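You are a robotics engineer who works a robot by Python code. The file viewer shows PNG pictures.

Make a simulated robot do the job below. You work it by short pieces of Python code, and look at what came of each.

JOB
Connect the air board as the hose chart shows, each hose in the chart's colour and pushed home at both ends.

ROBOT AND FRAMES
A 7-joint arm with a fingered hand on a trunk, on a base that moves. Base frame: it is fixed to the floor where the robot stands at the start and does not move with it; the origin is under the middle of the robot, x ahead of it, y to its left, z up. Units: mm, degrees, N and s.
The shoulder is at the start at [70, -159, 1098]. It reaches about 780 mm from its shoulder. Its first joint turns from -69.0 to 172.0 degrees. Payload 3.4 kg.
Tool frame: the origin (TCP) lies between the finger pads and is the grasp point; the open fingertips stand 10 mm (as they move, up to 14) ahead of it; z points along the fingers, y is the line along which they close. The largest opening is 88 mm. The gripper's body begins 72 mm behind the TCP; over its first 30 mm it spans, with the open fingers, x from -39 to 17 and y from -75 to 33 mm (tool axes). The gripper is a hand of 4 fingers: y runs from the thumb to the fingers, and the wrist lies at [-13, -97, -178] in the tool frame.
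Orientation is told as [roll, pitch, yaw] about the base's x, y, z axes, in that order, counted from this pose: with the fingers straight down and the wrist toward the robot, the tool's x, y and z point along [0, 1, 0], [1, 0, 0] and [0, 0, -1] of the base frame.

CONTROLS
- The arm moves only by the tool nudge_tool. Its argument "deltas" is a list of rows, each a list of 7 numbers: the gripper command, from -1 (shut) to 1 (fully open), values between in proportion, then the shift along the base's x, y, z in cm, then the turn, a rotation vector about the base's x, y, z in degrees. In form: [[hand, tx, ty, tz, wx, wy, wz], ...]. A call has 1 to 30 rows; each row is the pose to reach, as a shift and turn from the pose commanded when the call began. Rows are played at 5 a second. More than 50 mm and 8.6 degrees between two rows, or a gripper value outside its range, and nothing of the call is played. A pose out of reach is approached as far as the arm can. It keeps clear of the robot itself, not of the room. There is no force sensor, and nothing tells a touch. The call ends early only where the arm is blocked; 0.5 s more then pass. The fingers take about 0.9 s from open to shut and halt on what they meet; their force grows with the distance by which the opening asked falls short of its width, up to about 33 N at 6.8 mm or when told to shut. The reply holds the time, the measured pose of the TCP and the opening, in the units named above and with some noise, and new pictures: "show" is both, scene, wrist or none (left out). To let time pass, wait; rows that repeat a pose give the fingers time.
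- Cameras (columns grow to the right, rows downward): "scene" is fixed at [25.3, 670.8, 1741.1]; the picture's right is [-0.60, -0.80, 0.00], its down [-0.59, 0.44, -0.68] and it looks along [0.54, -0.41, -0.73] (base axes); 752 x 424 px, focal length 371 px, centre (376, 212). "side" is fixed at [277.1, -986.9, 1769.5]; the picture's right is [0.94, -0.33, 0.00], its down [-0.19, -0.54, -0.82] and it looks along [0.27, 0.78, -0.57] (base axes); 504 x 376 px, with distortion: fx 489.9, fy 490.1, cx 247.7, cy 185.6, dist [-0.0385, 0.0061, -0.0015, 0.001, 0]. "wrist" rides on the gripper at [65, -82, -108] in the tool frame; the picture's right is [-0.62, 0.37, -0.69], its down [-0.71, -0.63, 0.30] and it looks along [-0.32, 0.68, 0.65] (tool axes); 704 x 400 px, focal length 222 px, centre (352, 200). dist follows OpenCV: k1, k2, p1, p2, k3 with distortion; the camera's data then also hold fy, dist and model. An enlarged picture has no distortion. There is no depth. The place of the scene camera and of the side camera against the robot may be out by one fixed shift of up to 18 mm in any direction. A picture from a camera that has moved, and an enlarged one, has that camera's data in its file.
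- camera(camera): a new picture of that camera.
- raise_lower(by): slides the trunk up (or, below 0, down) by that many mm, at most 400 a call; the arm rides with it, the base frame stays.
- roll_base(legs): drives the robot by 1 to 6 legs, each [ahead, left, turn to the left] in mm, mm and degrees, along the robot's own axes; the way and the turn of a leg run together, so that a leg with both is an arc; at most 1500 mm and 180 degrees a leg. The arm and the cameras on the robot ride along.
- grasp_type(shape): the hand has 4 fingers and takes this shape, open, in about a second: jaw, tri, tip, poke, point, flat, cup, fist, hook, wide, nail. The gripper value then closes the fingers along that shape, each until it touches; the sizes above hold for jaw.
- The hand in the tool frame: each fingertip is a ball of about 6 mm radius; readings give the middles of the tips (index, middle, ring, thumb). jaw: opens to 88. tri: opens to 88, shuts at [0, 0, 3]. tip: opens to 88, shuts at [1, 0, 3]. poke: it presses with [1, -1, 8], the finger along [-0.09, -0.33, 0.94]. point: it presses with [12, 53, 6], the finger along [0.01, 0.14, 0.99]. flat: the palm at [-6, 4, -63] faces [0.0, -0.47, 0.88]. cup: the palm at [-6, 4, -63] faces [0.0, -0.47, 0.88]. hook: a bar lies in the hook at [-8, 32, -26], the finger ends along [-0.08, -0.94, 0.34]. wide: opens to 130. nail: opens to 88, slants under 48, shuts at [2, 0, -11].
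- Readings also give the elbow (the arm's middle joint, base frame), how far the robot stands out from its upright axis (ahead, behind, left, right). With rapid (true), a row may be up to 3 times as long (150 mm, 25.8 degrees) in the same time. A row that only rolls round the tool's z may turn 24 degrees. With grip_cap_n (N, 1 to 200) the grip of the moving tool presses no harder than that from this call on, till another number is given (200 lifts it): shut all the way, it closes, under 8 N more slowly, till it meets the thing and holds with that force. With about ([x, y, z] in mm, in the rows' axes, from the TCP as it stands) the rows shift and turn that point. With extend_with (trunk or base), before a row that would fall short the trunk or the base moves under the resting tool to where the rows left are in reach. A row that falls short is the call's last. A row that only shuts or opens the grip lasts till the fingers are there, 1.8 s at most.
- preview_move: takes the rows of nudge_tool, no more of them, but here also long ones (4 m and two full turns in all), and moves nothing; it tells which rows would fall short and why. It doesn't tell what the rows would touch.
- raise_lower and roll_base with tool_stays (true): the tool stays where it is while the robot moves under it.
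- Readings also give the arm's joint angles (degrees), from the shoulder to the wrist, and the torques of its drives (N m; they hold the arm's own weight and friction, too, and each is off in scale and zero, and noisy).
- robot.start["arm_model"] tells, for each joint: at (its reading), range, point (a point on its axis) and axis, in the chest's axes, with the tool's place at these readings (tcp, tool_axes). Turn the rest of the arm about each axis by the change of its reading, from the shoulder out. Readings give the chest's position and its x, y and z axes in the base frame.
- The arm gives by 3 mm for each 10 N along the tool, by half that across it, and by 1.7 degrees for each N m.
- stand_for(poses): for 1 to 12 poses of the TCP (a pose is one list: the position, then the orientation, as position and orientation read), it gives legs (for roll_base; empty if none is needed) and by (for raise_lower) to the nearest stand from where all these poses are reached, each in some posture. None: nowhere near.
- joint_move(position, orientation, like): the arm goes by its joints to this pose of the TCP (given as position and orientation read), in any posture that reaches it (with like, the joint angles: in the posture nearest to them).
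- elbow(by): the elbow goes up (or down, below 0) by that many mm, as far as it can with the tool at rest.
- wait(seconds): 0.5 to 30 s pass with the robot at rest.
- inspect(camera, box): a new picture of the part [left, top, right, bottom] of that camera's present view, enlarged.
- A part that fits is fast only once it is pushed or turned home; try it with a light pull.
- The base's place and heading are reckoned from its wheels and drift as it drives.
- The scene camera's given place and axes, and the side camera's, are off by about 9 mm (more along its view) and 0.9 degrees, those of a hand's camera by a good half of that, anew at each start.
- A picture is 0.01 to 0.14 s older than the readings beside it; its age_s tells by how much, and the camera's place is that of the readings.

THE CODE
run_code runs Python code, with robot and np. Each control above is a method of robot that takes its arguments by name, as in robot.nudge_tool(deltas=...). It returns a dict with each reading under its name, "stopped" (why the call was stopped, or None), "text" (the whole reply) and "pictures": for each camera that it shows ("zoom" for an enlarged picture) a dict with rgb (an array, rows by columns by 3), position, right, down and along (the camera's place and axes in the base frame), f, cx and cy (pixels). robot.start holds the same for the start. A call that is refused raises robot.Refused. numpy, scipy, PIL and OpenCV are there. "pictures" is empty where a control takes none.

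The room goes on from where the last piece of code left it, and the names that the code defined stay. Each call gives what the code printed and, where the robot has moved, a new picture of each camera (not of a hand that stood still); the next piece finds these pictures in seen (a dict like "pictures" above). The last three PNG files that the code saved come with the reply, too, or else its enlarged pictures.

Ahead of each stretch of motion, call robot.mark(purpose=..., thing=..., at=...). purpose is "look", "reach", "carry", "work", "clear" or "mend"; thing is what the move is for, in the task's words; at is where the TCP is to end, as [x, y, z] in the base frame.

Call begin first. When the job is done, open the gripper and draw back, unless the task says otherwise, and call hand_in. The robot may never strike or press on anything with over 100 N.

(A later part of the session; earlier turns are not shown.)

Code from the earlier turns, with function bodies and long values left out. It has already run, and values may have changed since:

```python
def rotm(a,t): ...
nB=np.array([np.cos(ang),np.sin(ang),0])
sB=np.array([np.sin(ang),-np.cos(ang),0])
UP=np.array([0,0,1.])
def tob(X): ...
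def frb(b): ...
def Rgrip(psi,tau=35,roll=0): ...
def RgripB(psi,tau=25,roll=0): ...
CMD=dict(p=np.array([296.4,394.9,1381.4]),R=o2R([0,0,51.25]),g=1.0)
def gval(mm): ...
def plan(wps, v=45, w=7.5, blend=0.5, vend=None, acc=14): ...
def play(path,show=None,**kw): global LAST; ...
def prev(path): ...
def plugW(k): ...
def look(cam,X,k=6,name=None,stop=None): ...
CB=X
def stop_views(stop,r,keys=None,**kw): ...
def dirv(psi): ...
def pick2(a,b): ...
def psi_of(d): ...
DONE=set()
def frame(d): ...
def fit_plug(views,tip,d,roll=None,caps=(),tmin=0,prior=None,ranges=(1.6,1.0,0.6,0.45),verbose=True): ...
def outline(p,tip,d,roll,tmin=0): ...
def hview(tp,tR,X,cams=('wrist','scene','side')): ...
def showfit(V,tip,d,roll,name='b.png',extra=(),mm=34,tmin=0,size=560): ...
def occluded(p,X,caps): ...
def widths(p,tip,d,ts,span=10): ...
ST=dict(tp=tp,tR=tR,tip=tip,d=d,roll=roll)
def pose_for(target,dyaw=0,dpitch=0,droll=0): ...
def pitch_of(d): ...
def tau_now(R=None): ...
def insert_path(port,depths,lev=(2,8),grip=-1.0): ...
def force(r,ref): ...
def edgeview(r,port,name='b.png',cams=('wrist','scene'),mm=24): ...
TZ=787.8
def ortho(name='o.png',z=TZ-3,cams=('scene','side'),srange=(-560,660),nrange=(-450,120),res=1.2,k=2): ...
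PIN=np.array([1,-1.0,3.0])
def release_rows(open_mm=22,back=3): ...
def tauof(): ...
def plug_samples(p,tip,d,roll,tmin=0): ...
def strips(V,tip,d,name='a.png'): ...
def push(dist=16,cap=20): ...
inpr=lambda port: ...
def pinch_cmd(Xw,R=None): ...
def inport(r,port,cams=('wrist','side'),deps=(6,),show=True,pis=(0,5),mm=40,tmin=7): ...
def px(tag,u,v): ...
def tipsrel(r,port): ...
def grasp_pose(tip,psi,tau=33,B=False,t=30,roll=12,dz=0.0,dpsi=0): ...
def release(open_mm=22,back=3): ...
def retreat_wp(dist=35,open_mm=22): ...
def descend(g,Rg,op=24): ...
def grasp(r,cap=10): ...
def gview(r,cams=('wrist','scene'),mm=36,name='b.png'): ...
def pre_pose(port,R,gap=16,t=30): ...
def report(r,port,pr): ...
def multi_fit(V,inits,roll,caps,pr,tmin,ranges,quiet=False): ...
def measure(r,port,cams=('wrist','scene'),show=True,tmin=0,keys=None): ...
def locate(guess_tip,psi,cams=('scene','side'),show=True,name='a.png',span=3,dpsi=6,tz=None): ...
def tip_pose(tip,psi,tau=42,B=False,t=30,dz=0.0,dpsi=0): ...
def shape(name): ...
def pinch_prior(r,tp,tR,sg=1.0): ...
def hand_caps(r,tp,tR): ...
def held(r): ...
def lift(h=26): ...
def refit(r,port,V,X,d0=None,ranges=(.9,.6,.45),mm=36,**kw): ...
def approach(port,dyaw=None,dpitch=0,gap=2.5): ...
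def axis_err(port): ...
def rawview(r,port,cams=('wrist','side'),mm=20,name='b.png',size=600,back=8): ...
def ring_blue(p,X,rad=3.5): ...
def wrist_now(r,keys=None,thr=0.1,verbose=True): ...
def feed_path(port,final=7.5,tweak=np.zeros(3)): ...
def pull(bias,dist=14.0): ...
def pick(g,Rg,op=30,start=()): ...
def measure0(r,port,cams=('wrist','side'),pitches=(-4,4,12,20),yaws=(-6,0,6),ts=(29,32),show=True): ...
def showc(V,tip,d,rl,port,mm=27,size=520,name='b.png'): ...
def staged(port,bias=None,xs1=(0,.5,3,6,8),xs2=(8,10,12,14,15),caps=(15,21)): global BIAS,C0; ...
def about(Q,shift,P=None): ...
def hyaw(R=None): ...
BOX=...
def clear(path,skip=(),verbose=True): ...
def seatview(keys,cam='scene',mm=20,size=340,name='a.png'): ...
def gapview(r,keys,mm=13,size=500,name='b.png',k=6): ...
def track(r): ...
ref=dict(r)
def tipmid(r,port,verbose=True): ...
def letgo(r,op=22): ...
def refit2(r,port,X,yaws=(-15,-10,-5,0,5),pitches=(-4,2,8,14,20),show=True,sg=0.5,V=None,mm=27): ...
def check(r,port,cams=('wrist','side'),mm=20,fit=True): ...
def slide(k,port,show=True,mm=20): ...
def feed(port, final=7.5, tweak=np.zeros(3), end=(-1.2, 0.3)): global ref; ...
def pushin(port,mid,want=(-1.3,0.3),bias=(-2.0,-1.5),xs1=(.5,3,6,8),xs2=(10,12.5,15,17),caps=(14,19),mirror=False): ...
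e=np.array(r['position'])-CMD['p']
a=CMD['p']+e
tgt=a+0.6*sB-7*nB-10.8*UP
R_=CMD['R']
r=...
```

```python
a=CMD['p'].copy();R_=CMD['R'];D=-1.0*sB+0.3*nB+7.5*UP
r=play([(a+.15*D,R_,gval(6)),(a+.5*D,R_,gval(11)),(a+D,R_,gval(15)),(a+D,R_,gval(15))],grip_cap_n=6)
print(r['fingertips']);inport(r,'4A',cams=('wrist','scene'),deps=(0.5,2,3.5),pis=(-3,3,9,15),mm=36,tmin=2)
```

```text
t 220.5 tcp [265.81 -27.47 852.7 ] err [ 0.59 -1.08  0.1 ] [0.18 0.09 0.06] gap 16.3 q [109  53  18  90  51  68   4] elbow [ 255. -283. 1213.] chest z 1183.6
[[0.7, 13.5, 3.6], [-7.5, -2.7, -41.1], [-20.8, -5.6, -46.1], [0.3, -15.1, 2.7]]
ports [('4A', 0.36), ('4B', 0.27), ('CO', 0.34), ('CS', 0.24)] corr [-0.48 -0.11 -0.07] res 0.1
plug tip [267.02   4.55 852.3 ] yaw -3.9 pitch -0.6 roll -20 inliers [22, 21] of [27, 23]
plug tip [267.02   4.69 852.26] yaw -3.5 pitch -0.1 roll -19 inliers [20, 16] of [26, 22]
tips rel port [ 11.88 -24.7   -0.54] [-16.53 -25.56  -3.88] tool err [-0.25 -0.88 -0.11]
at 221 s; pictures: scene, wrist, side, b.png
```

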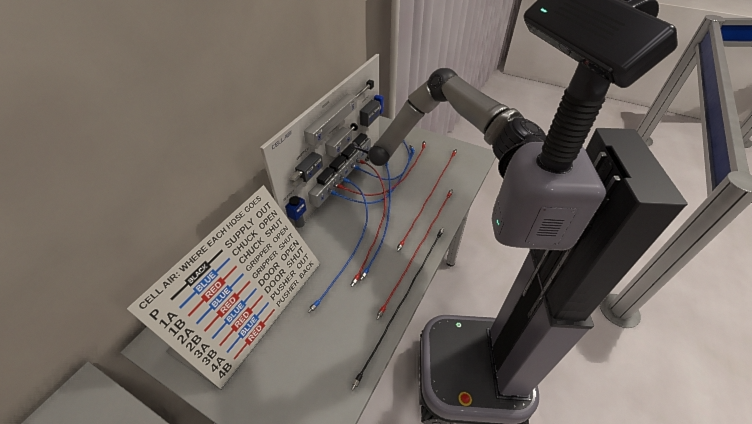

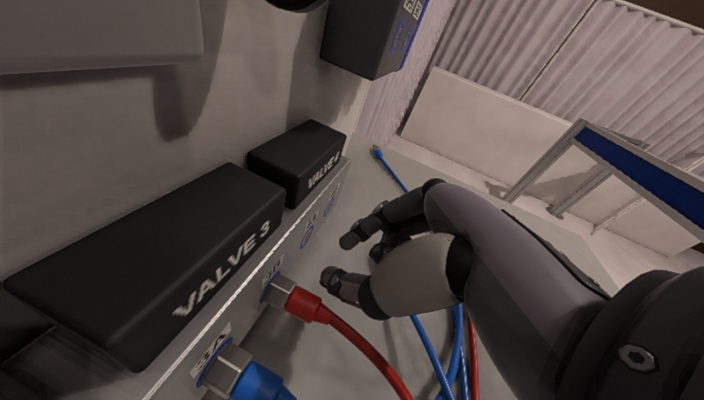

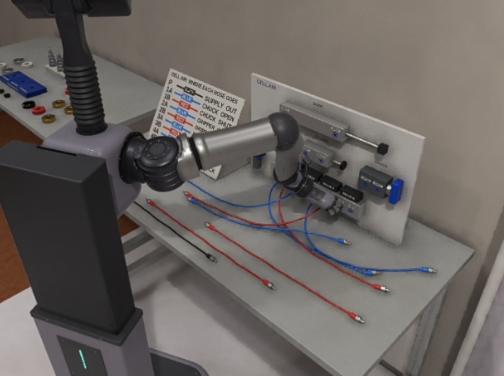

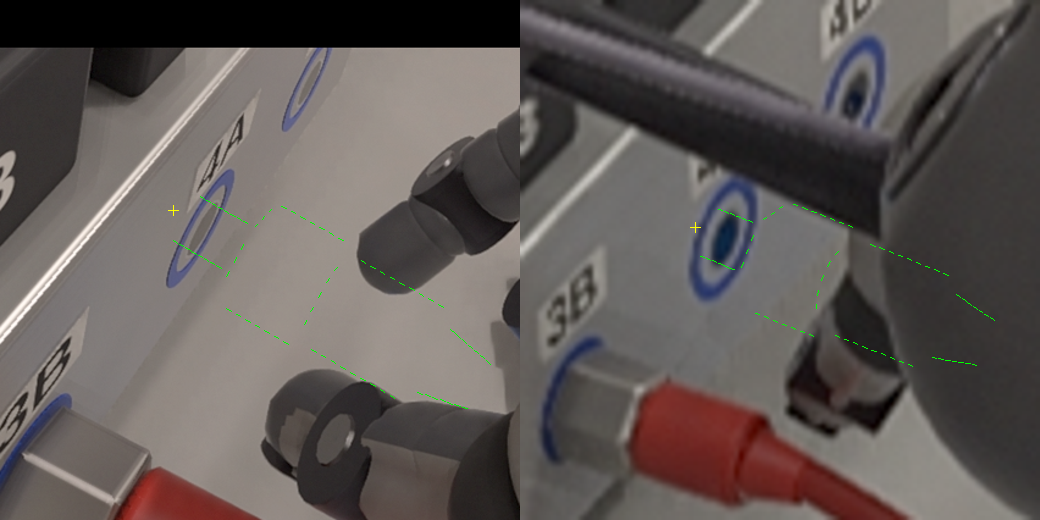

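```python
ortho(srange=(-330,660),res=1.0)
```

```text
at 221 s; pictures: o.png
```

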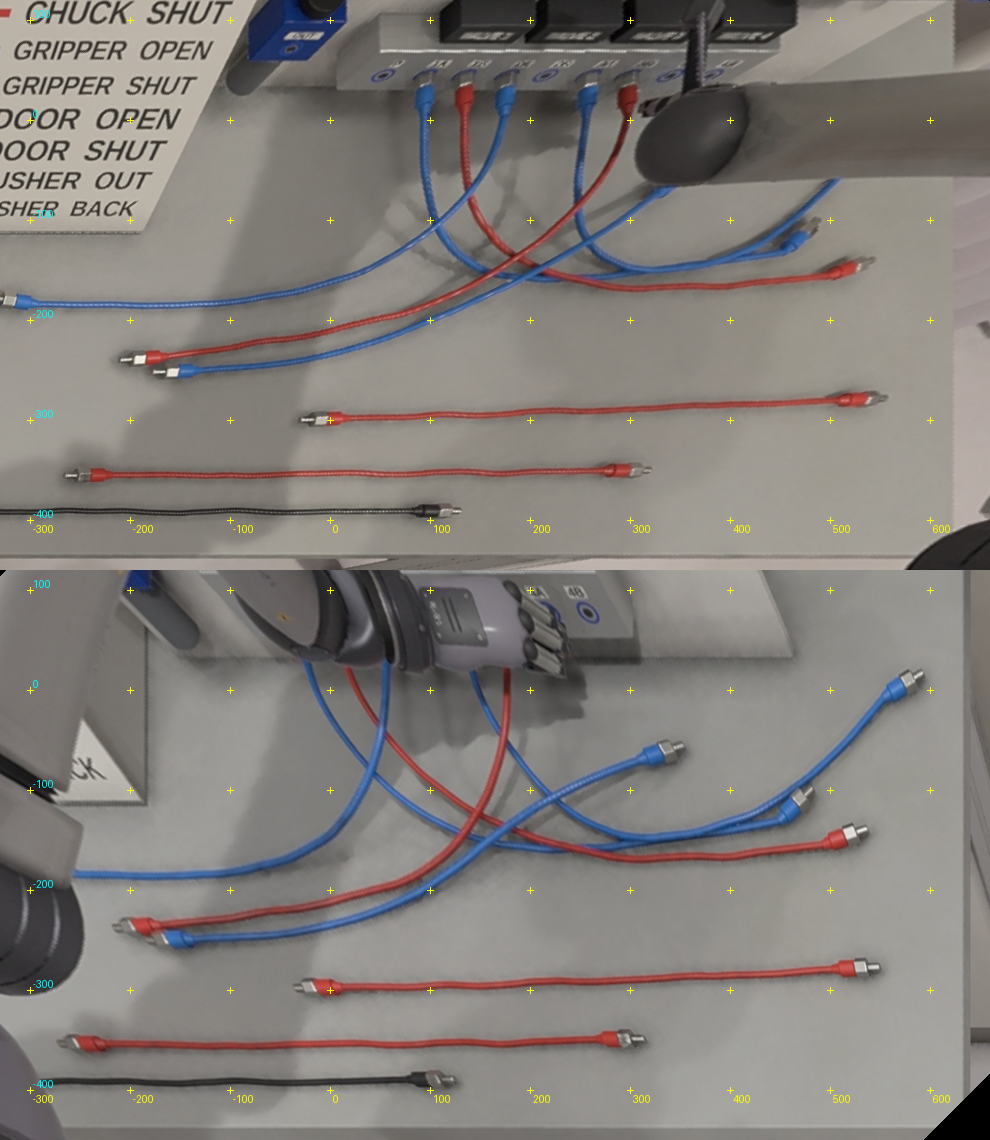

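```python
def locate2(guess,psi,V,pitches=(0,-6),span=4,dpsi=7,name='a.png',caps=(),sz=0.6,show=True,mm=42):
    # plug resting with its hex on the table, free in pitch
    pr=lambda t,d:np.array([((t-16*d)[2]-TZ)/sz,d[2]/0.12])
    d0=dirv(psi);c=guess-22*d0;c[2]=TZ;lat=np.cross(d0,UP);ini=[]
    for a in(-span,0,span):
        for b in(-span*.6,span*.6):
            for y in(-dpsi,0,dpsi):
                for pt in pitches:
                    d=dirv(psi+y)*np.cos(np.radians(pt))+UP*np.sin(np.radians(pt));ini.append((c+a*lat+b*d0+22*d,d))
    o=multi_fit(V,ini,15,caps,pr,0,(2.5,1.4,.7),quiet=True)
    tip,d,rl=multi_fit(V,[(o[0]+x*o[1],o[1]) for x in(-1.5,0,1.5)],None,caps,pr,0,(1.2,.7,.5))
    if show: showfit(V,tip,d,rl,name,size=440,mm=mm)
    return tip,d
G0=frb([355,-57,TZ]);Vs=[look('side',G0-22*dirv(-72),6)]
tip,d=locate2(G0,-72,Vs)
def gpose(tip,d,psi,tau=40,roll=0,t=30,dz=0,B=False):
    R=(RgripB if B else Rgrip)(psi,tau,roll);G=tip-t*d+dz*UP;return G-R@PIN,R
for ps,ro in((-58,6),(-62,6),(-55,3)):
    g,Rg=gpose(tip,d,ps,39,ro);clear([(g,Rg,0),(g+40*UP-12*nB,Rg,0)])
```

```text
plug tip [353.28 -54.21 783.87] yaw -54.8 pitch -14.1 roll 2 inliers [76] of [79]
plug tip [353.58 -54.35 784.02] yaw -55.7 pitch -13.5 roll 1 inliers [68] of [73]
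clear [('table', (np.float64(9.9), 'kn5', 0)), ('push', (np.float64(13.6), 'cam', 0)), ('plug3B', (np.float64(14.2), 'w2', 0)), ('plug3A', (np.float64(16.2), 'w2', 0))]
clear [('table', (np.float64(9.9), 'kn5', 0)), ('plug3B', (np.float64(10.4), 'w2', 0)), ('plug3A', (np.float64(12.5), 'w2', 0)), ('push', (np.float64(14.2), 'cam', 0))]
clear [('push', (np.float64(10.2), 'cam', 0)), ('table', (np.float64(10.5), 'kn5', 0)), ('plug3B', (np.float64(13.2), 'w2', 0)), ('plug3A', (np.float64(13.6), 'w2', 0))]
at 221 s; pictures: a.png
```

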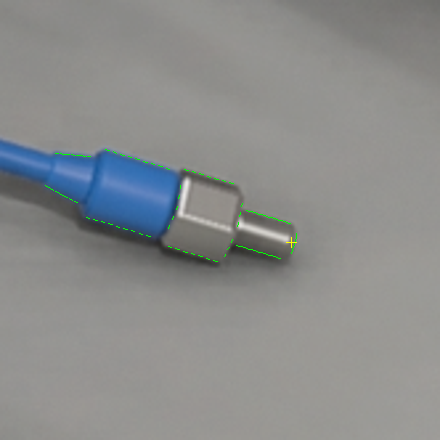

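```python
BOX['push']=([90,0,960],[202,36,1002]);BOX['rod']=([200,8,968],[262,30,992])
for ps,ta,ro in((-52,33,4),(-50,33,6),(-50,35,6),(-47,33,5)):
    g,Rg=gpose(tip,d,ps,ta,ro);print(ps,ta,ro,tob(g+Rg@CB));clear([(g,Rg,0),(g+30*UP-15*nB,Rg,0)])
g,Rg=gpose(tip,d,-50,33,6)
pre=g+24*UP-10*nB
wps=[(frb([275,-62,868]),Rgrip(-8,33,-4),gval(22),25),(pre,Rg,gval(28),25)]
path=plan(wps);clear(path);prev(path)
```

```text
-52 33 4 [268.98 -11.1  944.5 ]
clear [('rod', (np.float64(14.1), 'cam', 0)), ('table', (np.float64(14.7), 'kn5', 0)), ('plug3B', (np.float64(21.0), 'w2', 0)), ('man', (np.float64(21.2), 'cam', 0))]
-50 33 6 [270.4  -17.39 947.36]
clear [('table', (np.float64(14.4), 'kn5', 0)), ('rod', (np.float64(16.8), 'cam', 0)), ('man', (np.float64(26.0), 'cam', 0)), ('plug3B', (np.float64(26.2), 'w2', 0))]
-50 35 6 [266.44 -20.65 946.89]
clear [('table', (np.float64(12.9), 'kn5', 0)), ('rod', (np.float64(18.9), 'cam', 0)), ('plug3B', (np.float64(25.2), 'w2', 0)), ('man', (np.float64(27.0), 'cam', 0))]
-47 33 5 [265.83 -18.57 945.95]
clear [('table', (np.float64(14.6), 'kn5', 0)), ('rod', (np.float64(17.7), 'cam', 0)), ('man', (np.float64(25.3), 'cam', 0)), ('plug3B', (np.float64(27.8), 'w2', 0))]
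clear [('plug3B', (np.float64(15.3), 'th', 0)), ('rod', (np.float64(18.9), 'cam', 8)), ('push', (np.float64(21.4), 'cam', 0)), ('plug3A', (np.float64(32.1), 'th', 0))]
10 rows; every row is in reach
fingertips at the last pose, as now bent (base frame): [[908.0, -39.0, 813.0], [887.0, -14.0, 846.0], [874.0, -5.0, 844.0], [919.0, -13.0, 816.0]]
at 221 s; pictures: scene, wrist, side
```

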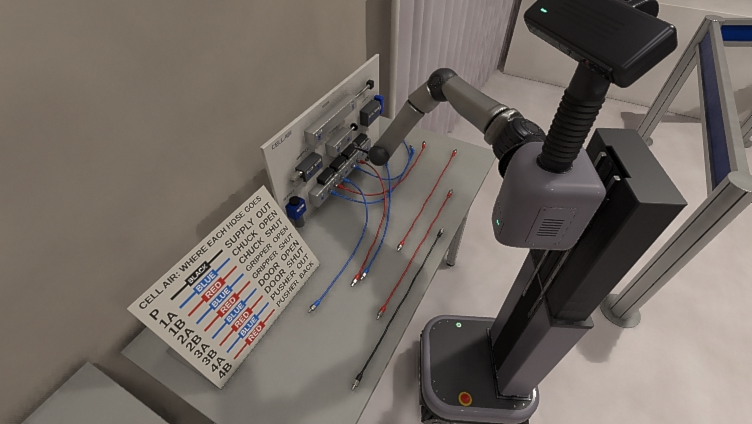

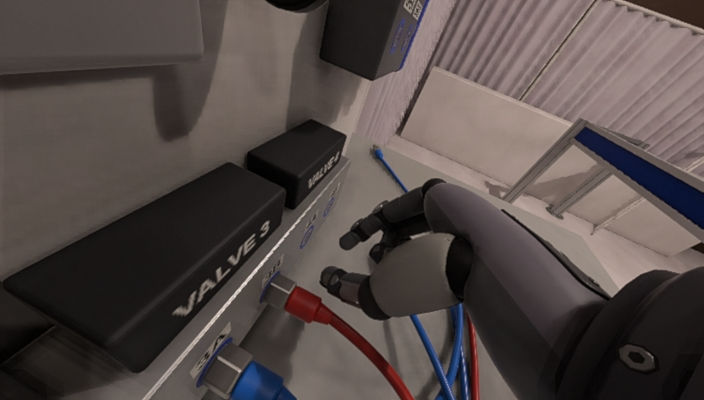

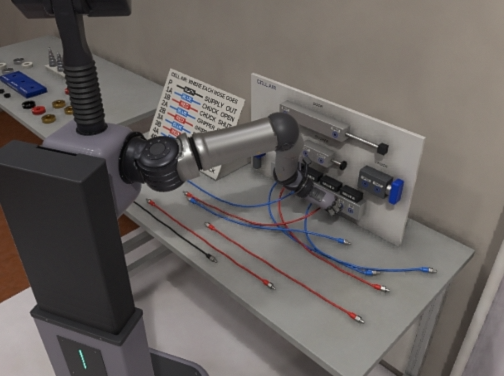

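```python
robot.mark(purpose='mend',thing='blue hose for 4A, fallen on the table',at=g.tolist())
r=play(path)
def relocate(r,tip,d,cams=('wrist','side'),name='a.png',sz=1.0,mm=36):
    tp,tR=wrist_now(r);V=hview(tp,tR,tip-20*d,cams);caps=hand_caps(r,tp,tR)
    pr=lambda t,dd:np.array([((t-16*dd)[2]-(tip-16*d)[2])/sz,(dd[2]-d[2])/0.12]);lat=np.cross(d,UP)
    ini=[(tip+a*lat+b*d,rotm(UP,np.radians(y))@d) for a in(-2,0,2) for b in(-1.5,1.5) for y in(-4,4)]
    o=multi_fit(V,ini,15,caps,pr,0,(2.5,1.4,.7),quiet=True)
    t,dd,rl=multi_fit(V,[(o[0]+x*o[1],o[1]) for x in(-1,0,1)],None,caps,pr,0,(1.2,.7,.5));showfit(V,t,dd,rl,name,size=440,mm=mm);return t,dd
tip,d=relocate(r,tip,d)
```

```text
t 223.3 tcp [327.9  -83.22 816.6 ] err [-0.46  0.26 -0.42] [-0.05  0.13  0.07] gap 27.7 q [98 56 30 73 83 74 19] elbow [ 260. -284. 1183.] chest z 1183.6
ports [('4B', 0.37)] corr [-0.6  -0.49 -0.22] res 0.1
plug tip [353.71 -54.6  784.42] yaw -57.4 pitch -11.3 roll 2 inliers [49, 47] of [56, 49]
plug tip [353.89 -54.54 784.22] yaw -57.5 pitch -11.8 roll 2 inliers [43, 48] of [55, 53]
at 223 s; pictures: scene, wrist, side, a.png
```

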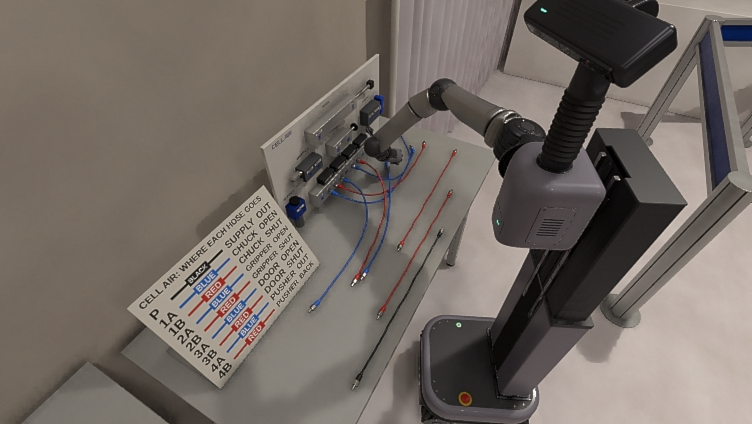

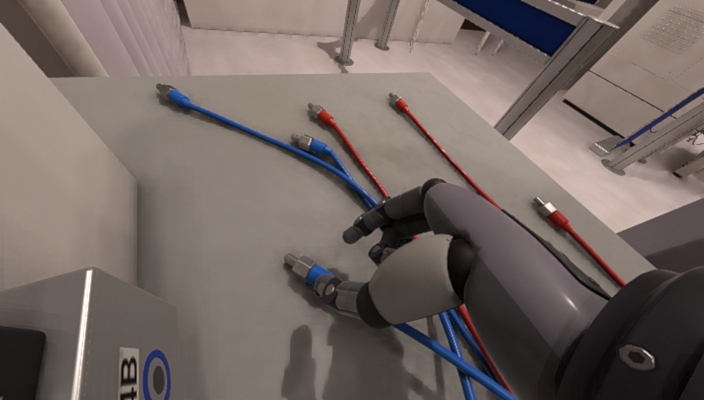

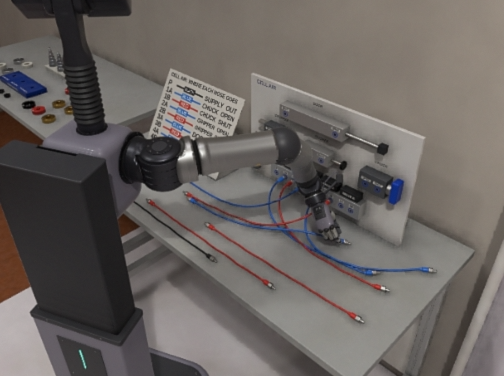

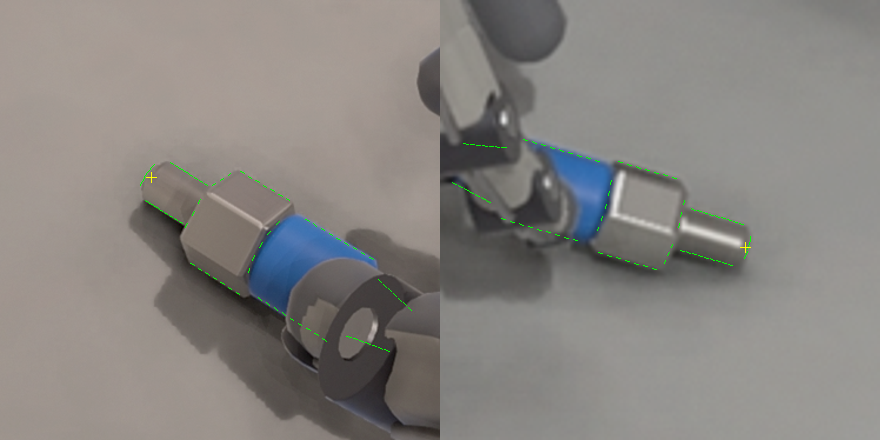

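```python
g,Rg=gpose(tip,d,-52,33,4,dz=-0.8);clear([(g,Rg,0)])
r,ok=pick(g,Rg,op=28);print(ok)
f=np.array(r['fingertips']);tp,tR=wrist_now(r);print('tips z',(tp+f@tR.T)[[0,3],2],'axis z',(tip-30*d)[2])
if ok:
    Rp=Rgrip(0,33,-8);pp_=pre_pose('4A',Rp,17,30)-4*sB
    robot.mark(purpose='carry',thing='blue hose to port 4A',at=pp_.tolist())
    r=play(plan([(CMD['p']+24*UP-8*nB,CMD['R'],-1)],v=12));print(r['fingertips'],held(r))
    path=plan([(frb([285,-80,852]),Rgrip(-15,33,-5),-1),(pp_,Rp,-1,15)],v=22,w=6);clear(path)
```

```text
clear [('table', (np.float64(13.1), 'kn5', 0)), ('rod', (np.float64(15.0), 'cam', 0)), ('plug3B', (np.float64(19.3), 'w2', 0)), ('man', (np.float64(19.4), 'cam', 0))]
t 224.7 tcp [327.46 -72.31 790.8 ] err [-0.23  0.58 -0.08] [ 0.13  0.05 -0.23] gap 27.8 q [87 49 33 59 90 73 15] elbow [ 231. -272. 1148.] chest z 1183.6
t 226.7 tcp [327.33 -72.58 790.6 ] err [-0.36  0.31 -0.28] [ 0.22  0.   -0.03] gap 9.2 q [87 49 33 59 90 73 15] elbow [ 231. -272. 1148.] chest z 1183.6
[[1.0, 9.3, 3.0], [-6.7, -3.0, -46.2], [-20.7, -5.9, -51.9], [-0.4, -11.8, 2.0]]
True
ports [('4B', 0.46)] corr [-0.22 -0.56 -0.05] res 0.0
tips z [788.61 790.22] axis z 790.281830609478
t 228.0 tcp [326.93 -79.29 814.4 ] err [-0.75  1.6  -0.48] [ 0.22  0.   -0.03] gap 8.9 q [94 53 31 67 87 76 17] elbow [ 246. -277. 1173.] chest z 1183.6
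[[0.5, 9.9, 3.5], [-6.7, -2.1, -49.4], [-20.9, -3.5, -55.7], [-0.4, -11.8, 2.0]] True
clear [('rod', (np.float64(10.9), 'cam', 0)), ('push', (np.float64(22.7), 'cam', 3)), ('plug3B', (np.float64(23.2), 'th', 10)), ('chuck', (np.float64(36.4), 'cam', 0))]
at 228 s; pictures: scene, wrist, side, 1141_zoom.png
```

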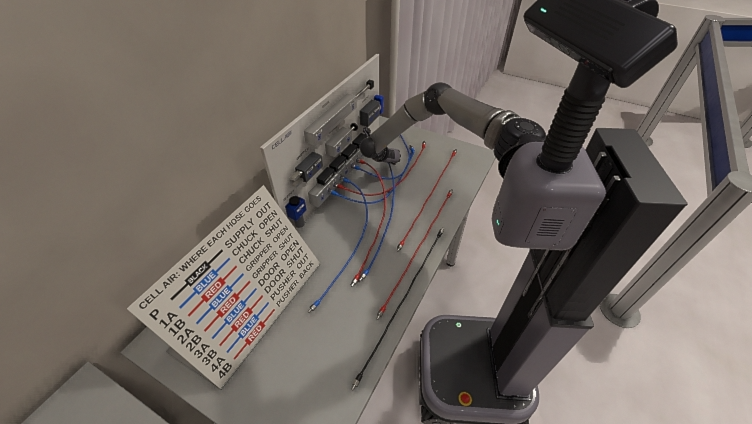

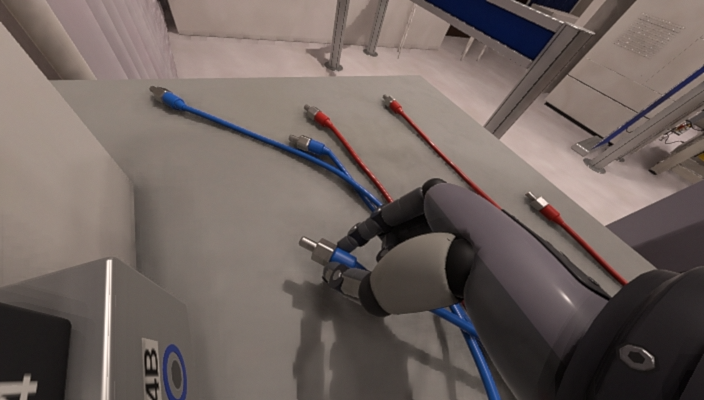

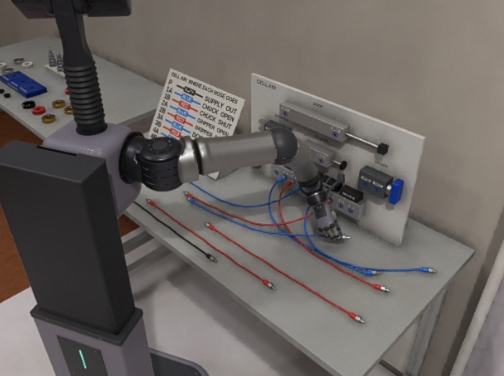

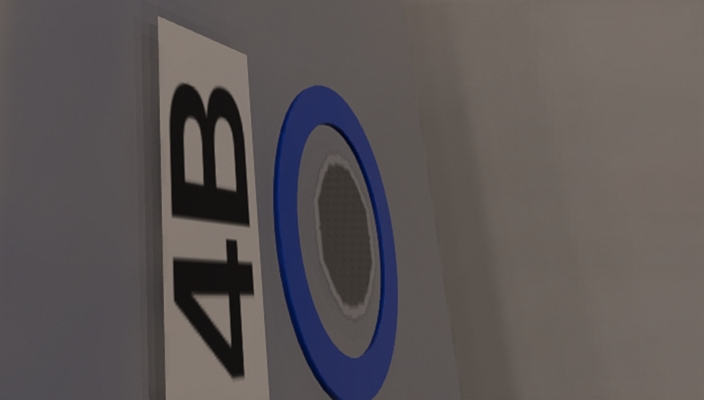

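```python
path=plan([(frb([295,-90,842]),Rgrip(-22,33,-4),-1),(pp_,Rp,-1,15)],v=22,w=6);clear(path)
r=play(path);print(held(r),r['fingertips'])
def measure1(r,port,cams=('wrist','side'),yaws=(-14,-7,0,7),pitches=(-6,2,10,18),ts=(29,32),mm=27,R=None):
    tp,tR=wrist_now(r);f=np.array(r['fingertips']);m=tp+tR@((f[0]+f[3])/2+[0,0,.5]);y=tR[:,1]
    V=hview(tp,tR,m+14*nB,cams);caps=hand_caps(r,tp,tR)
    def pr(tip,d):
        c=tip+d*((m-tip)@d)-m;return np.array([(c@y)/1.2,(d@y)/0.25,(c@np.cross(d,y))/1.5])
    ini=[(m+t*x,x) for x in [rotm(UP,np.radians(a))@rotm(sB,np.radians(p))@nB for p in pitches for a in yaws] for t in ts]
    o=multi_fit(V[:1],ini,15,caps,pr,0,(2.4,1.4,.7),quiet=True)
    o=multi_fit(V[:1],[(o[0]+x*o[1],o[1]) for x in(-2,-1,0,1,2)],None,caps,pr,0,(1.0,.6,.45),quiet=True)
    w=V[0]['position'];u=(o[0]-w)/np.linalg.norm(o[0]-w);c=o[0]-o[1]*((o[0]-m)@o[1]);ini=[]
    for k in np.arange(-6,6.1,1.5):
        t_=o[0]+k*u;ini.append((t_,(t_-c)/np.linalg.norm(t_-c)))
    tip,d,rl=multi_fit(V,ini,o[2],caps,pr,0,(.9,.6,.45))
    ST.update(tp=tp,tR=tR,tip=tip,d=d,roll=rl,V=V);report(r,port,pr);showc(V,tip,d,rl,port,mm=mm)
measure1(r,'4A')
```

```text
clear [('rod', (np.float64(11.3), 'cam', 0)), ('plug3B', (np.float64(23.2), 'th', 10)), ('push', (np.float64(27.0), 'cam', 3)), ('chuck', (np.float64(36.5), 'cam', 0))]
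t 230.6 tcp [264.15 -50.38 854.7 ] err [-0.79 -0.52 -0.42] [-0.04  0.31 -0.28] gap 8.9 q [113  54  15  96  49  70   7] elbow [ 262. -288. 1219.] chest z 1178.9
True [[0.5, 9.9, 3.5], [-6.7, -2.1, -49.4], [-20.9, -3.5, -55.7], [-0.4, -11.8, 2.0]]
ports [('4A', 0.47), ('4B', 0.44), ('CO', 0.46), ('CS', 0.41)] corr [-0.04  0.    0.42] res 0.2
plug tip [266.39 -19.49 852.11] yaw -5.7 pitch -0.0 roll -8 inliers [63, 0] of [63, 0]
plug tip [266.02 -19.44 852.55] yaw -3.2 pitch 3.1 roll -6 inliers [59, 3] of [59, 3]
t 28.0 off [-0.23  1.04  0.16] radial-10.8 [-0.5   0.38  0.07] tau 33.0 | tip - port (s,n,z) [ -0.43 -19.49  -0.13]
at 231 s; pictures: scene, wrist, side, b.png
```

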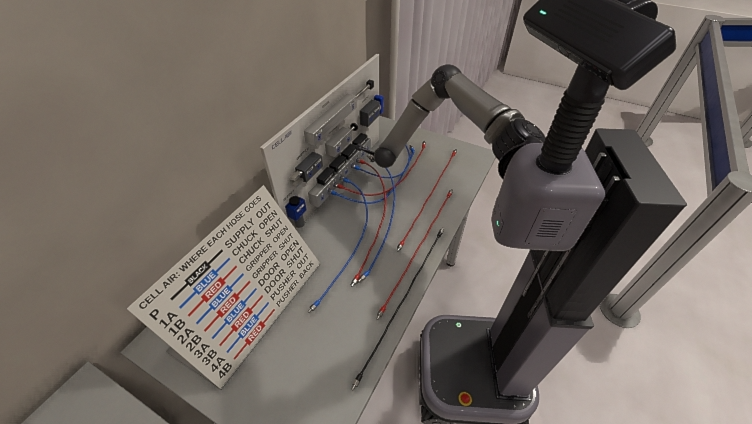

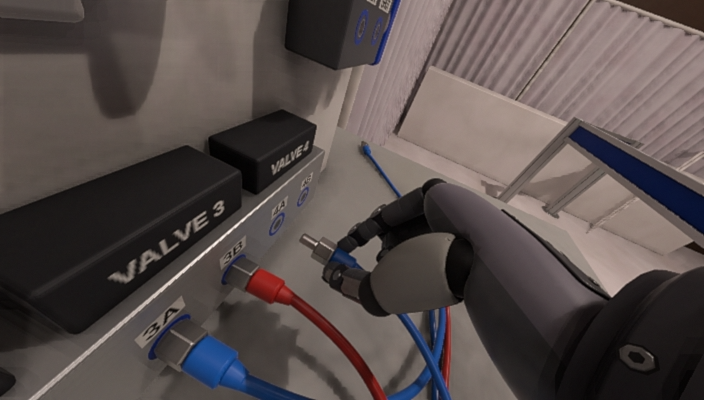

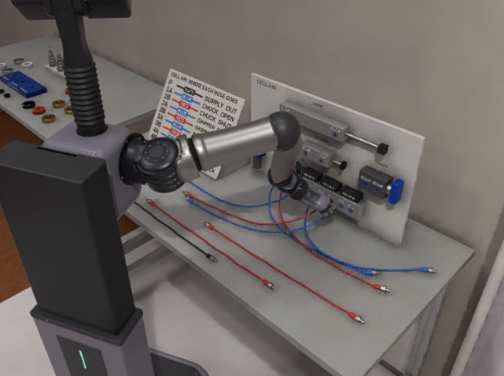

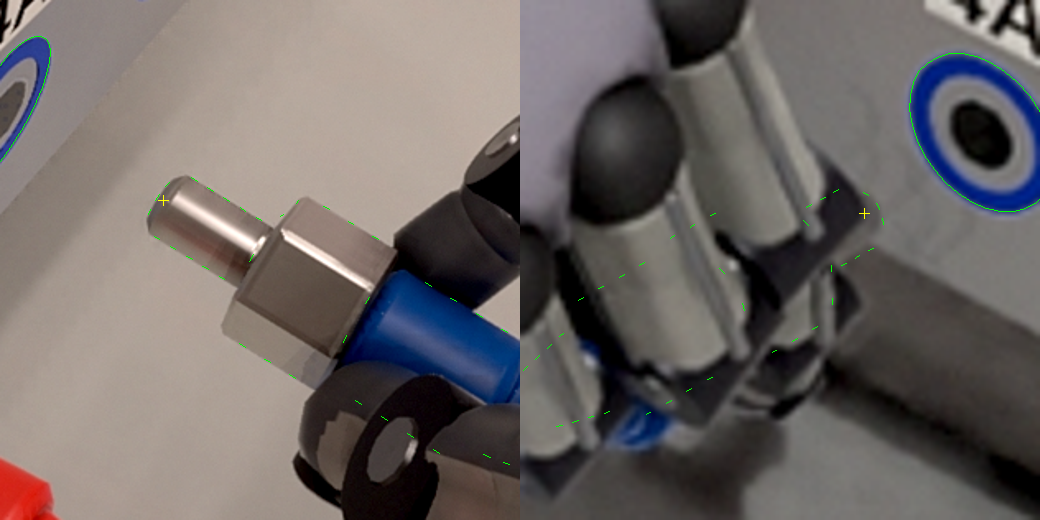

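```python
r=approach('4A',dyaw=0);check(r,'4A',cams=('wrist','side','scene'))
```

```text
t 231.7 tcp [263.53 -33.25 855.6 ] err [-1.59 -0.39  0.35] [ 0.05  0.35 -0.28] gap 8.9 q [111  53  16  92  51  68   4] elbow [ 253. -283. 1218.] chest z 1178.9
tracked [-0.53 -3.15 -0.38] [-0.21 -0.38]
plug tip [265.61  -3.1  852.78] yaw -3.2 pitch 3.4 roll -6 inliers [59, 1, 29] of [59, 1, 31]
plug tip [265.82  -2.94 852.51] yaw -3.6 pitch 2.8 roll -6 inliers [55, 1, 29] of [60, 1, 31]
fitted  [-1.21 -3.1   0.54] [-1.04  0.72]
at 232 s; pictures: scene, wrist, side, b.png
```

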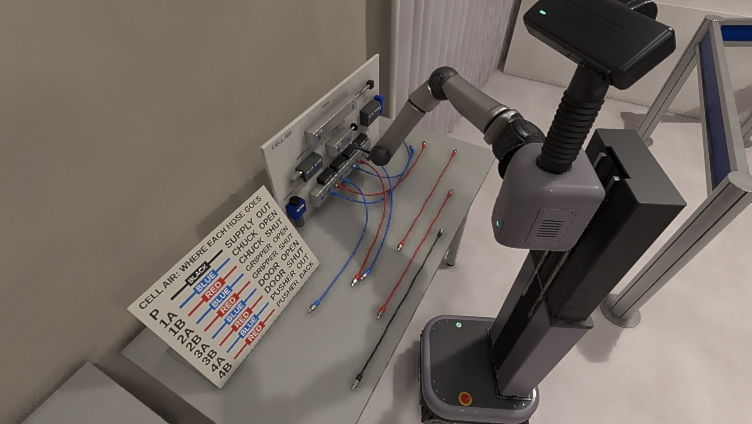

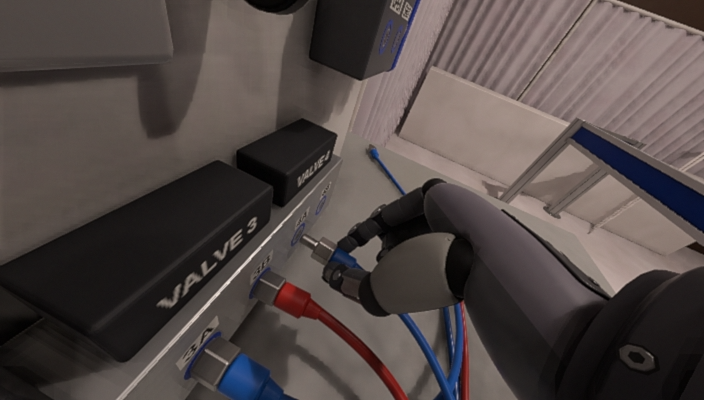

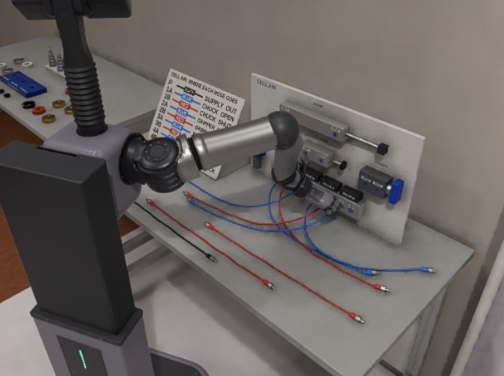

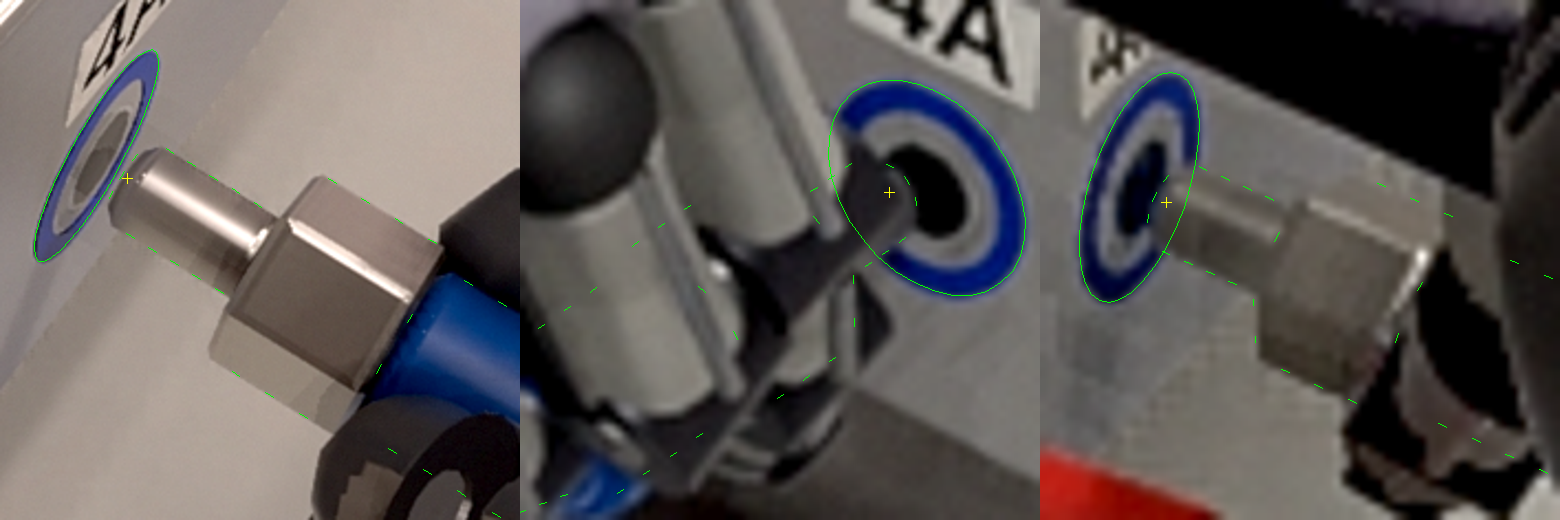

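```python
robot.mark(purpose='work',thing='blue hose into port 4A',at=(CMD['p']+20*nB).tolist())
ref=dict(r);r=play(feed_path('4A'));print(force(r,ref),r['fingertips'])
inport(r,'4A',cams=('wrist','scene'),deps=(3,5),pis=(-3,3,9),mm=30,tmin=4)
```

```text
t 233.0 tcp [267.28 -26.07 855.3 ] err [-0.6  -3.72 -1.06] [-0.08  0.4  -0.19] gap 8.9 q [110  52  17  89  52  67   3] elbow [ 249. -283. 1214.] chest z 1179.5
[ 1.02  4.97 -0.42] [[0.5, 9.9, 3.5], [-6.7, -2.1, -49.4], [-20.9, -3.5, -55.7], [-1.1, -10.7, 1.7]]
ports [('4A', 0.21), ('4B', 0.23), ('CO', 0.31), ('CS', 0.21)] corr [ 0.36 -1.03  0.12] res 0.3
plug tip [266.87   4.2  851.99] yaw 1.9 pitch 1.3 roll -10 inliers [45, 22] of [47, 22]
plug tip [266.87   4.14 852.04] yaw 1.6 pitch 1.0 roll -9 inliers [45, 22] of [47, 23]
tips rel port [ 11.41 -23.19   2.16] [ -9.09 -25.45  -0.03] tool err [ 0.18 -3.12 -0.68]
at 233 s; pictures: scene, wrist, side, b.png
```

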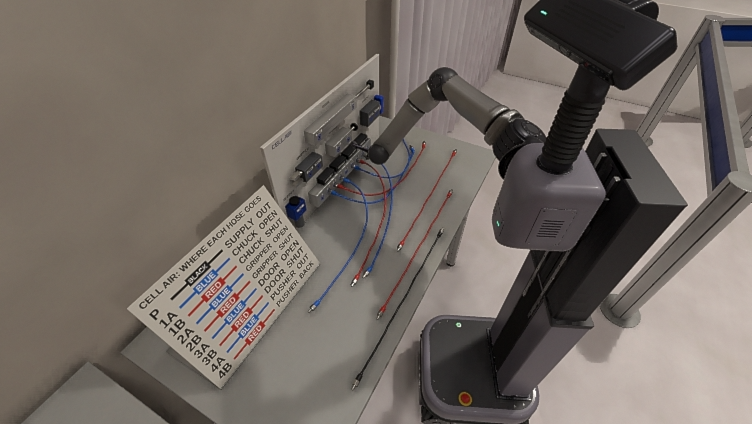

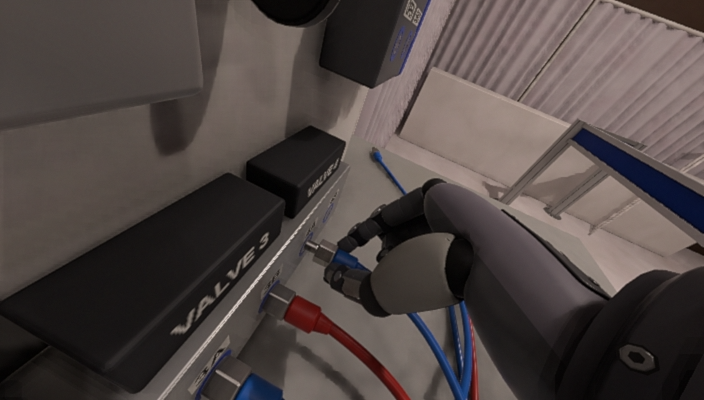

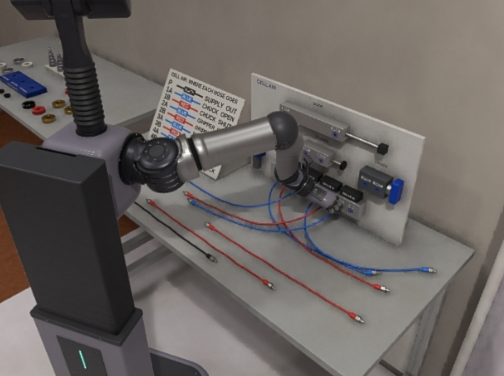

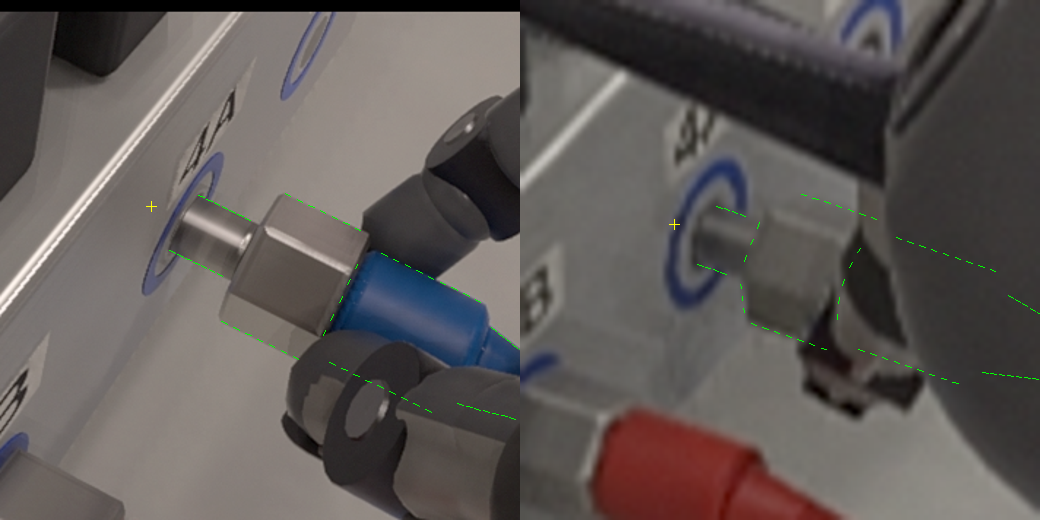

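```python
def stage(port,xs,cap,want=(-2.0,0.0),bias=(-2.0,-1.0),gain=0.45,lim=3.0):
    # push on by xs, steering the plug's tail from the tilt last measured
    d=ST['d'];c=CMD['p'].copy();c0=np.clip(-(psi_of(d)-want[0])*gain,-lim,lim)*sB+np.clip((pitch_of(d)-want[1])*gain,-lim,lim)*UP;b=bias[0]*sB+bias[1]*UP
    r=play([(c+nB*x+c0*min(1,.6+i*.4)+b*x/15,CMD['R'],-1) for i,x in enumerate(xs)],grip_cap_n=cap)
    print('steer',np.round([c0@sB,c0[2]],1),'F',force(r,ref),r['fingertips'][0],r['fingertips'][3]);return r
r=stage('4A',(.5,3,5.5,7.5),13)
inport(r,'4A',cams=('wrist','scene'),deps=(5,7,9,11),pis=(-2,4),mm=30,tmin=10)
```

```text
t 234.3 tcp [264.92 -21.35 856.  ] err [-0.18 -6.49 -0.47] [-0.26  0.31 -0.39] gap 8.3 q [110  51  18  88  53  66   2] elbow [ 243. -278. 1213.] chest z 1179.9
steer [-1.8  0.6] F [-0.67 11.64 -1.37] [1.2, 8.9, 2.8] [-0.8, -9.1, 1.5]
ports [('4A', 0.14), ('4B', 0.18), ('CO', 0.24), ('CS', 0.17)] corr [ 0.61 -0.79  0.24] res 0.3
plug tip [267.19   7.03 851.66] yaw -2.7 pitch -3.2 roll -9 inliers [33, 11] of [34, 12]
plug tip [267.3    7.2  851.36] yaw -2.4 pitch -3.2 roll 52 inliers [33, 9] of [37, 12]
tips rel port [  8.49 -18.69   4.03] [ -9.35 -20.95   1.55] tool err [ 1.15 -6.29  0.26]
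at 234 s; pictures: scene, wrist, side, b.png
```

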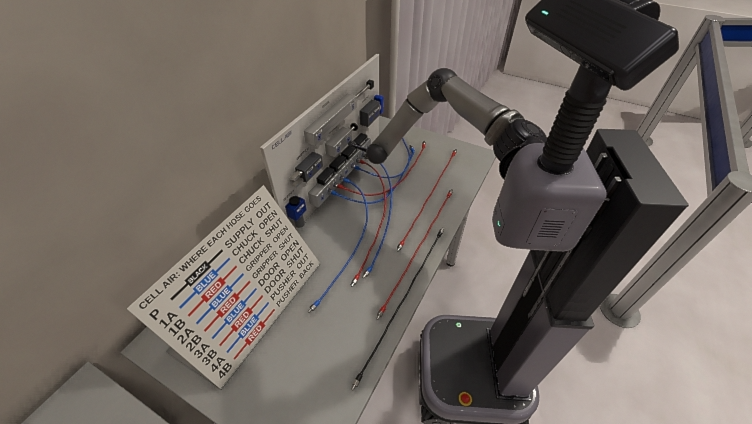

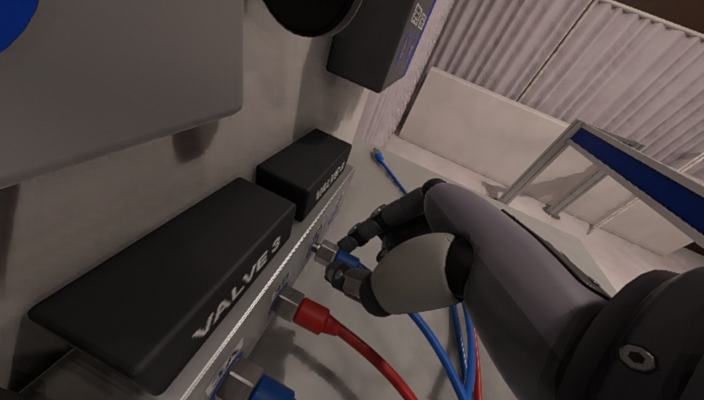

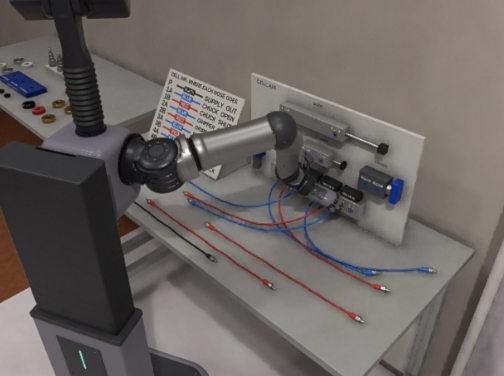

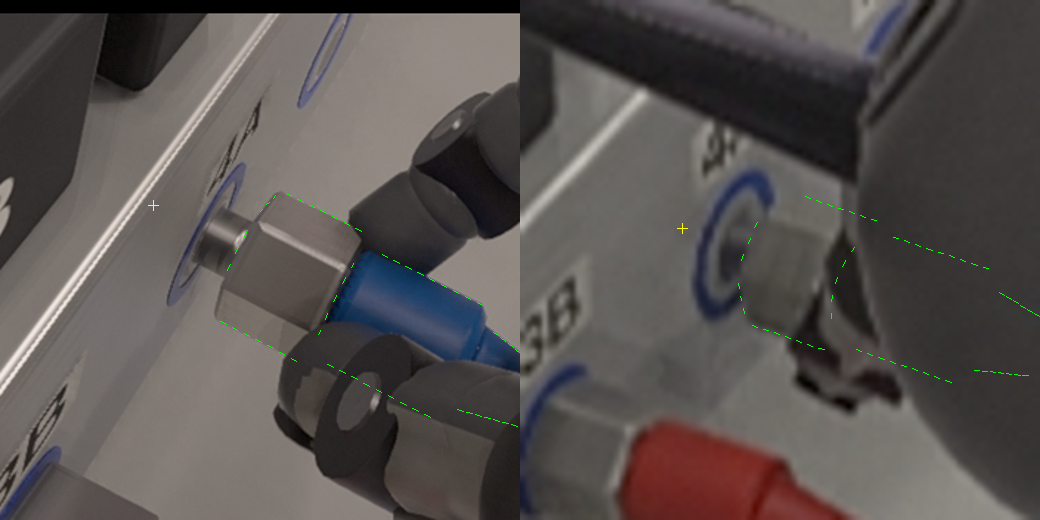

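```python
r=stage('4A',(1.5,4,6.5,8.5,10),17);tipmid(r,'4A');gapview(r,['4A','3B'])
```

```text
t 235.7 tcp [267.42 -15.34 855.6 ] err [  3.33 -10.48   1.24] [-0.26  0.31 -0.69] gap 7.6 q [108  50  18  85  55  66   1] elbow [ 244. -276. 1212.] chest z 1179.9
steer [ 0.3 -1.4] F [ 0.34 20.25 -6.13] [1.2, 8.9, 2.8] [-2.0, -9.7, 2.3]
index [  9.02 -13.06   3.26] thumb [ -9.24 -15.85  -0.64] mid [ -0.11 -14.46   1.31]
at 236 s; pictures: scene, wrist, side, b.png
```

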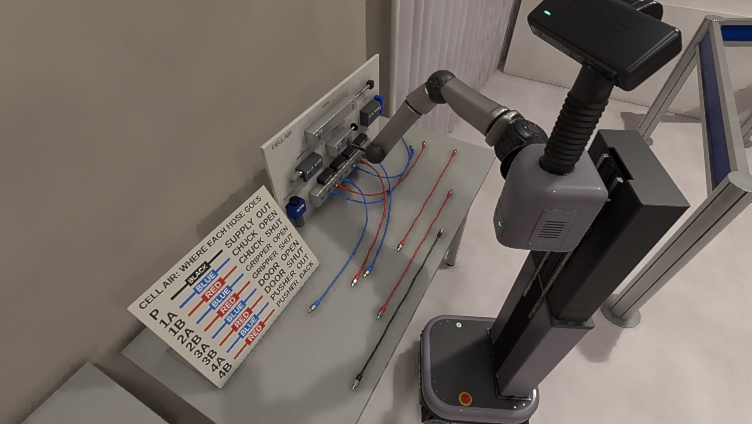

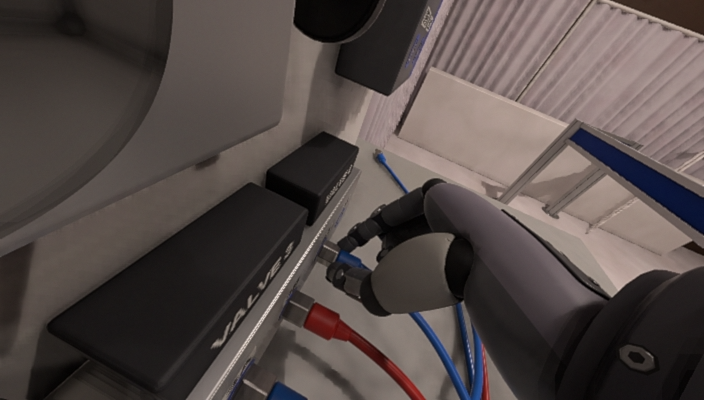

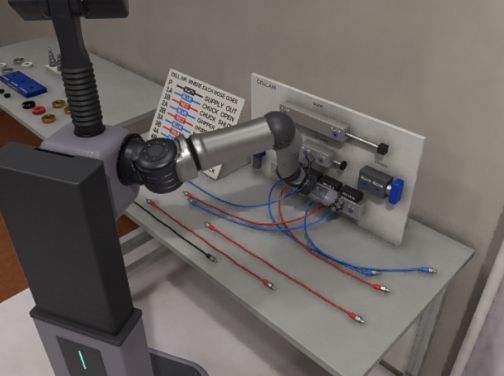

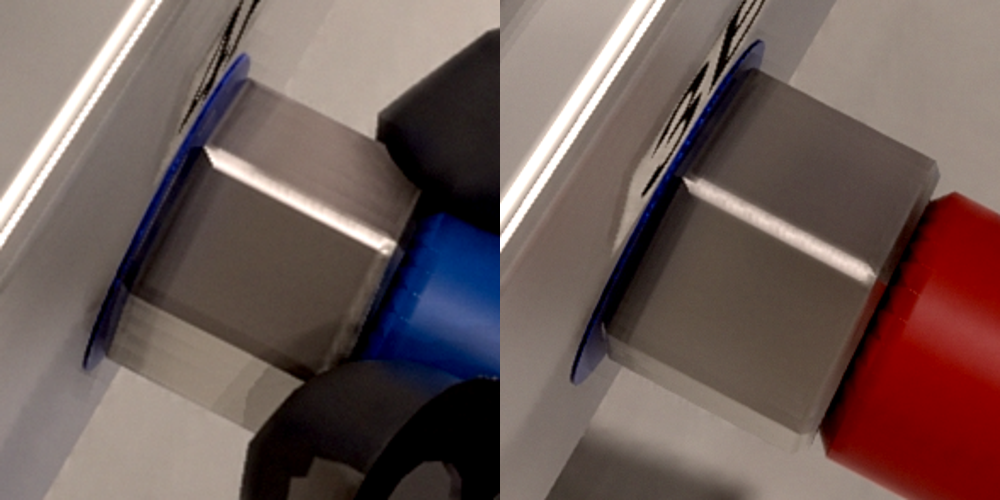

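```python
def letgo(r,op=22):
    e=np.array(r['position'])-CMD['p'];c=CMD['p'].copy();el=e-nB*(e@nB)
    return play([(c+0.4*(e-el)+0.7*el,CMD['R'],-1),(c+1.05*e,CMD['R'],gval(op))])
robot.mark(purpose='clear',thing='blue hose in port 4A',at=(CMD['p']+35*(0.75*UP-0.66*nB)).tolist())
r=letgo(r);DONE.add('4A');gapview(r,['4A','3B'])
tip,d=locate(plugW('R3R'),-88);print(tob(tip),psi_of(d))
g,Rg=tip_pose(tip,psi_of(d),tau=41)
wps=[retreat_wp(35,22),(frb([300,-120,905]),Rgrip(-22,36,-4),gval(26),40),(g+55*UP+15*nB-25*sB,Rgrip(-80,41),gval(28),45)]
path=plan(wps+[(g+12*UP,Rg,gval(28),20),(g-1*UP,Rg,gval(28),10)]);clear(path);prev(path)
```

```text
t 236.9 tcp [267.47 -16.14 856.1 ] err [-0.12 -0.28  0.44] [ 0.05  0.13 -0.25] gap 20.9 q [109  51  18  87  53  66   2] elbow [ 245. -279. 1212.] chest z 1178.5
plug tip [ 550.95 -278.7   787.12] yaw -87.5 pitch 0.0 roll 0 inliers [45, 68] of [55, 71]
plug tip [ 550.97 -278.63  787.04] yaw -87.3 pitch -0.3 roll 60 inliers [44, 69] of [55, 70]
[ 550.95 -278.7   787.12] -87.51287688049425
clear [('table', (np.float64(5.1), 'kn5', 18)), ('plug4A', (np.float64(8.7), 'kn5', 0)), ('push', (np.float64(11.3), 'cam', 0)), ('plug3B', (np.float64(18.5), 'th', 0))]
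19 rows; every row is in reach
fingertips at the last pose, as now bent (base frame): [[804.0, -293.0, 785.0], [804.0, -251.0, 817.0], [800.0, -237.0, 813.0], [833.0, -275.0, 786.0]]
at 237 s; pictures: scene, wrist, side, b.png, a.png
```

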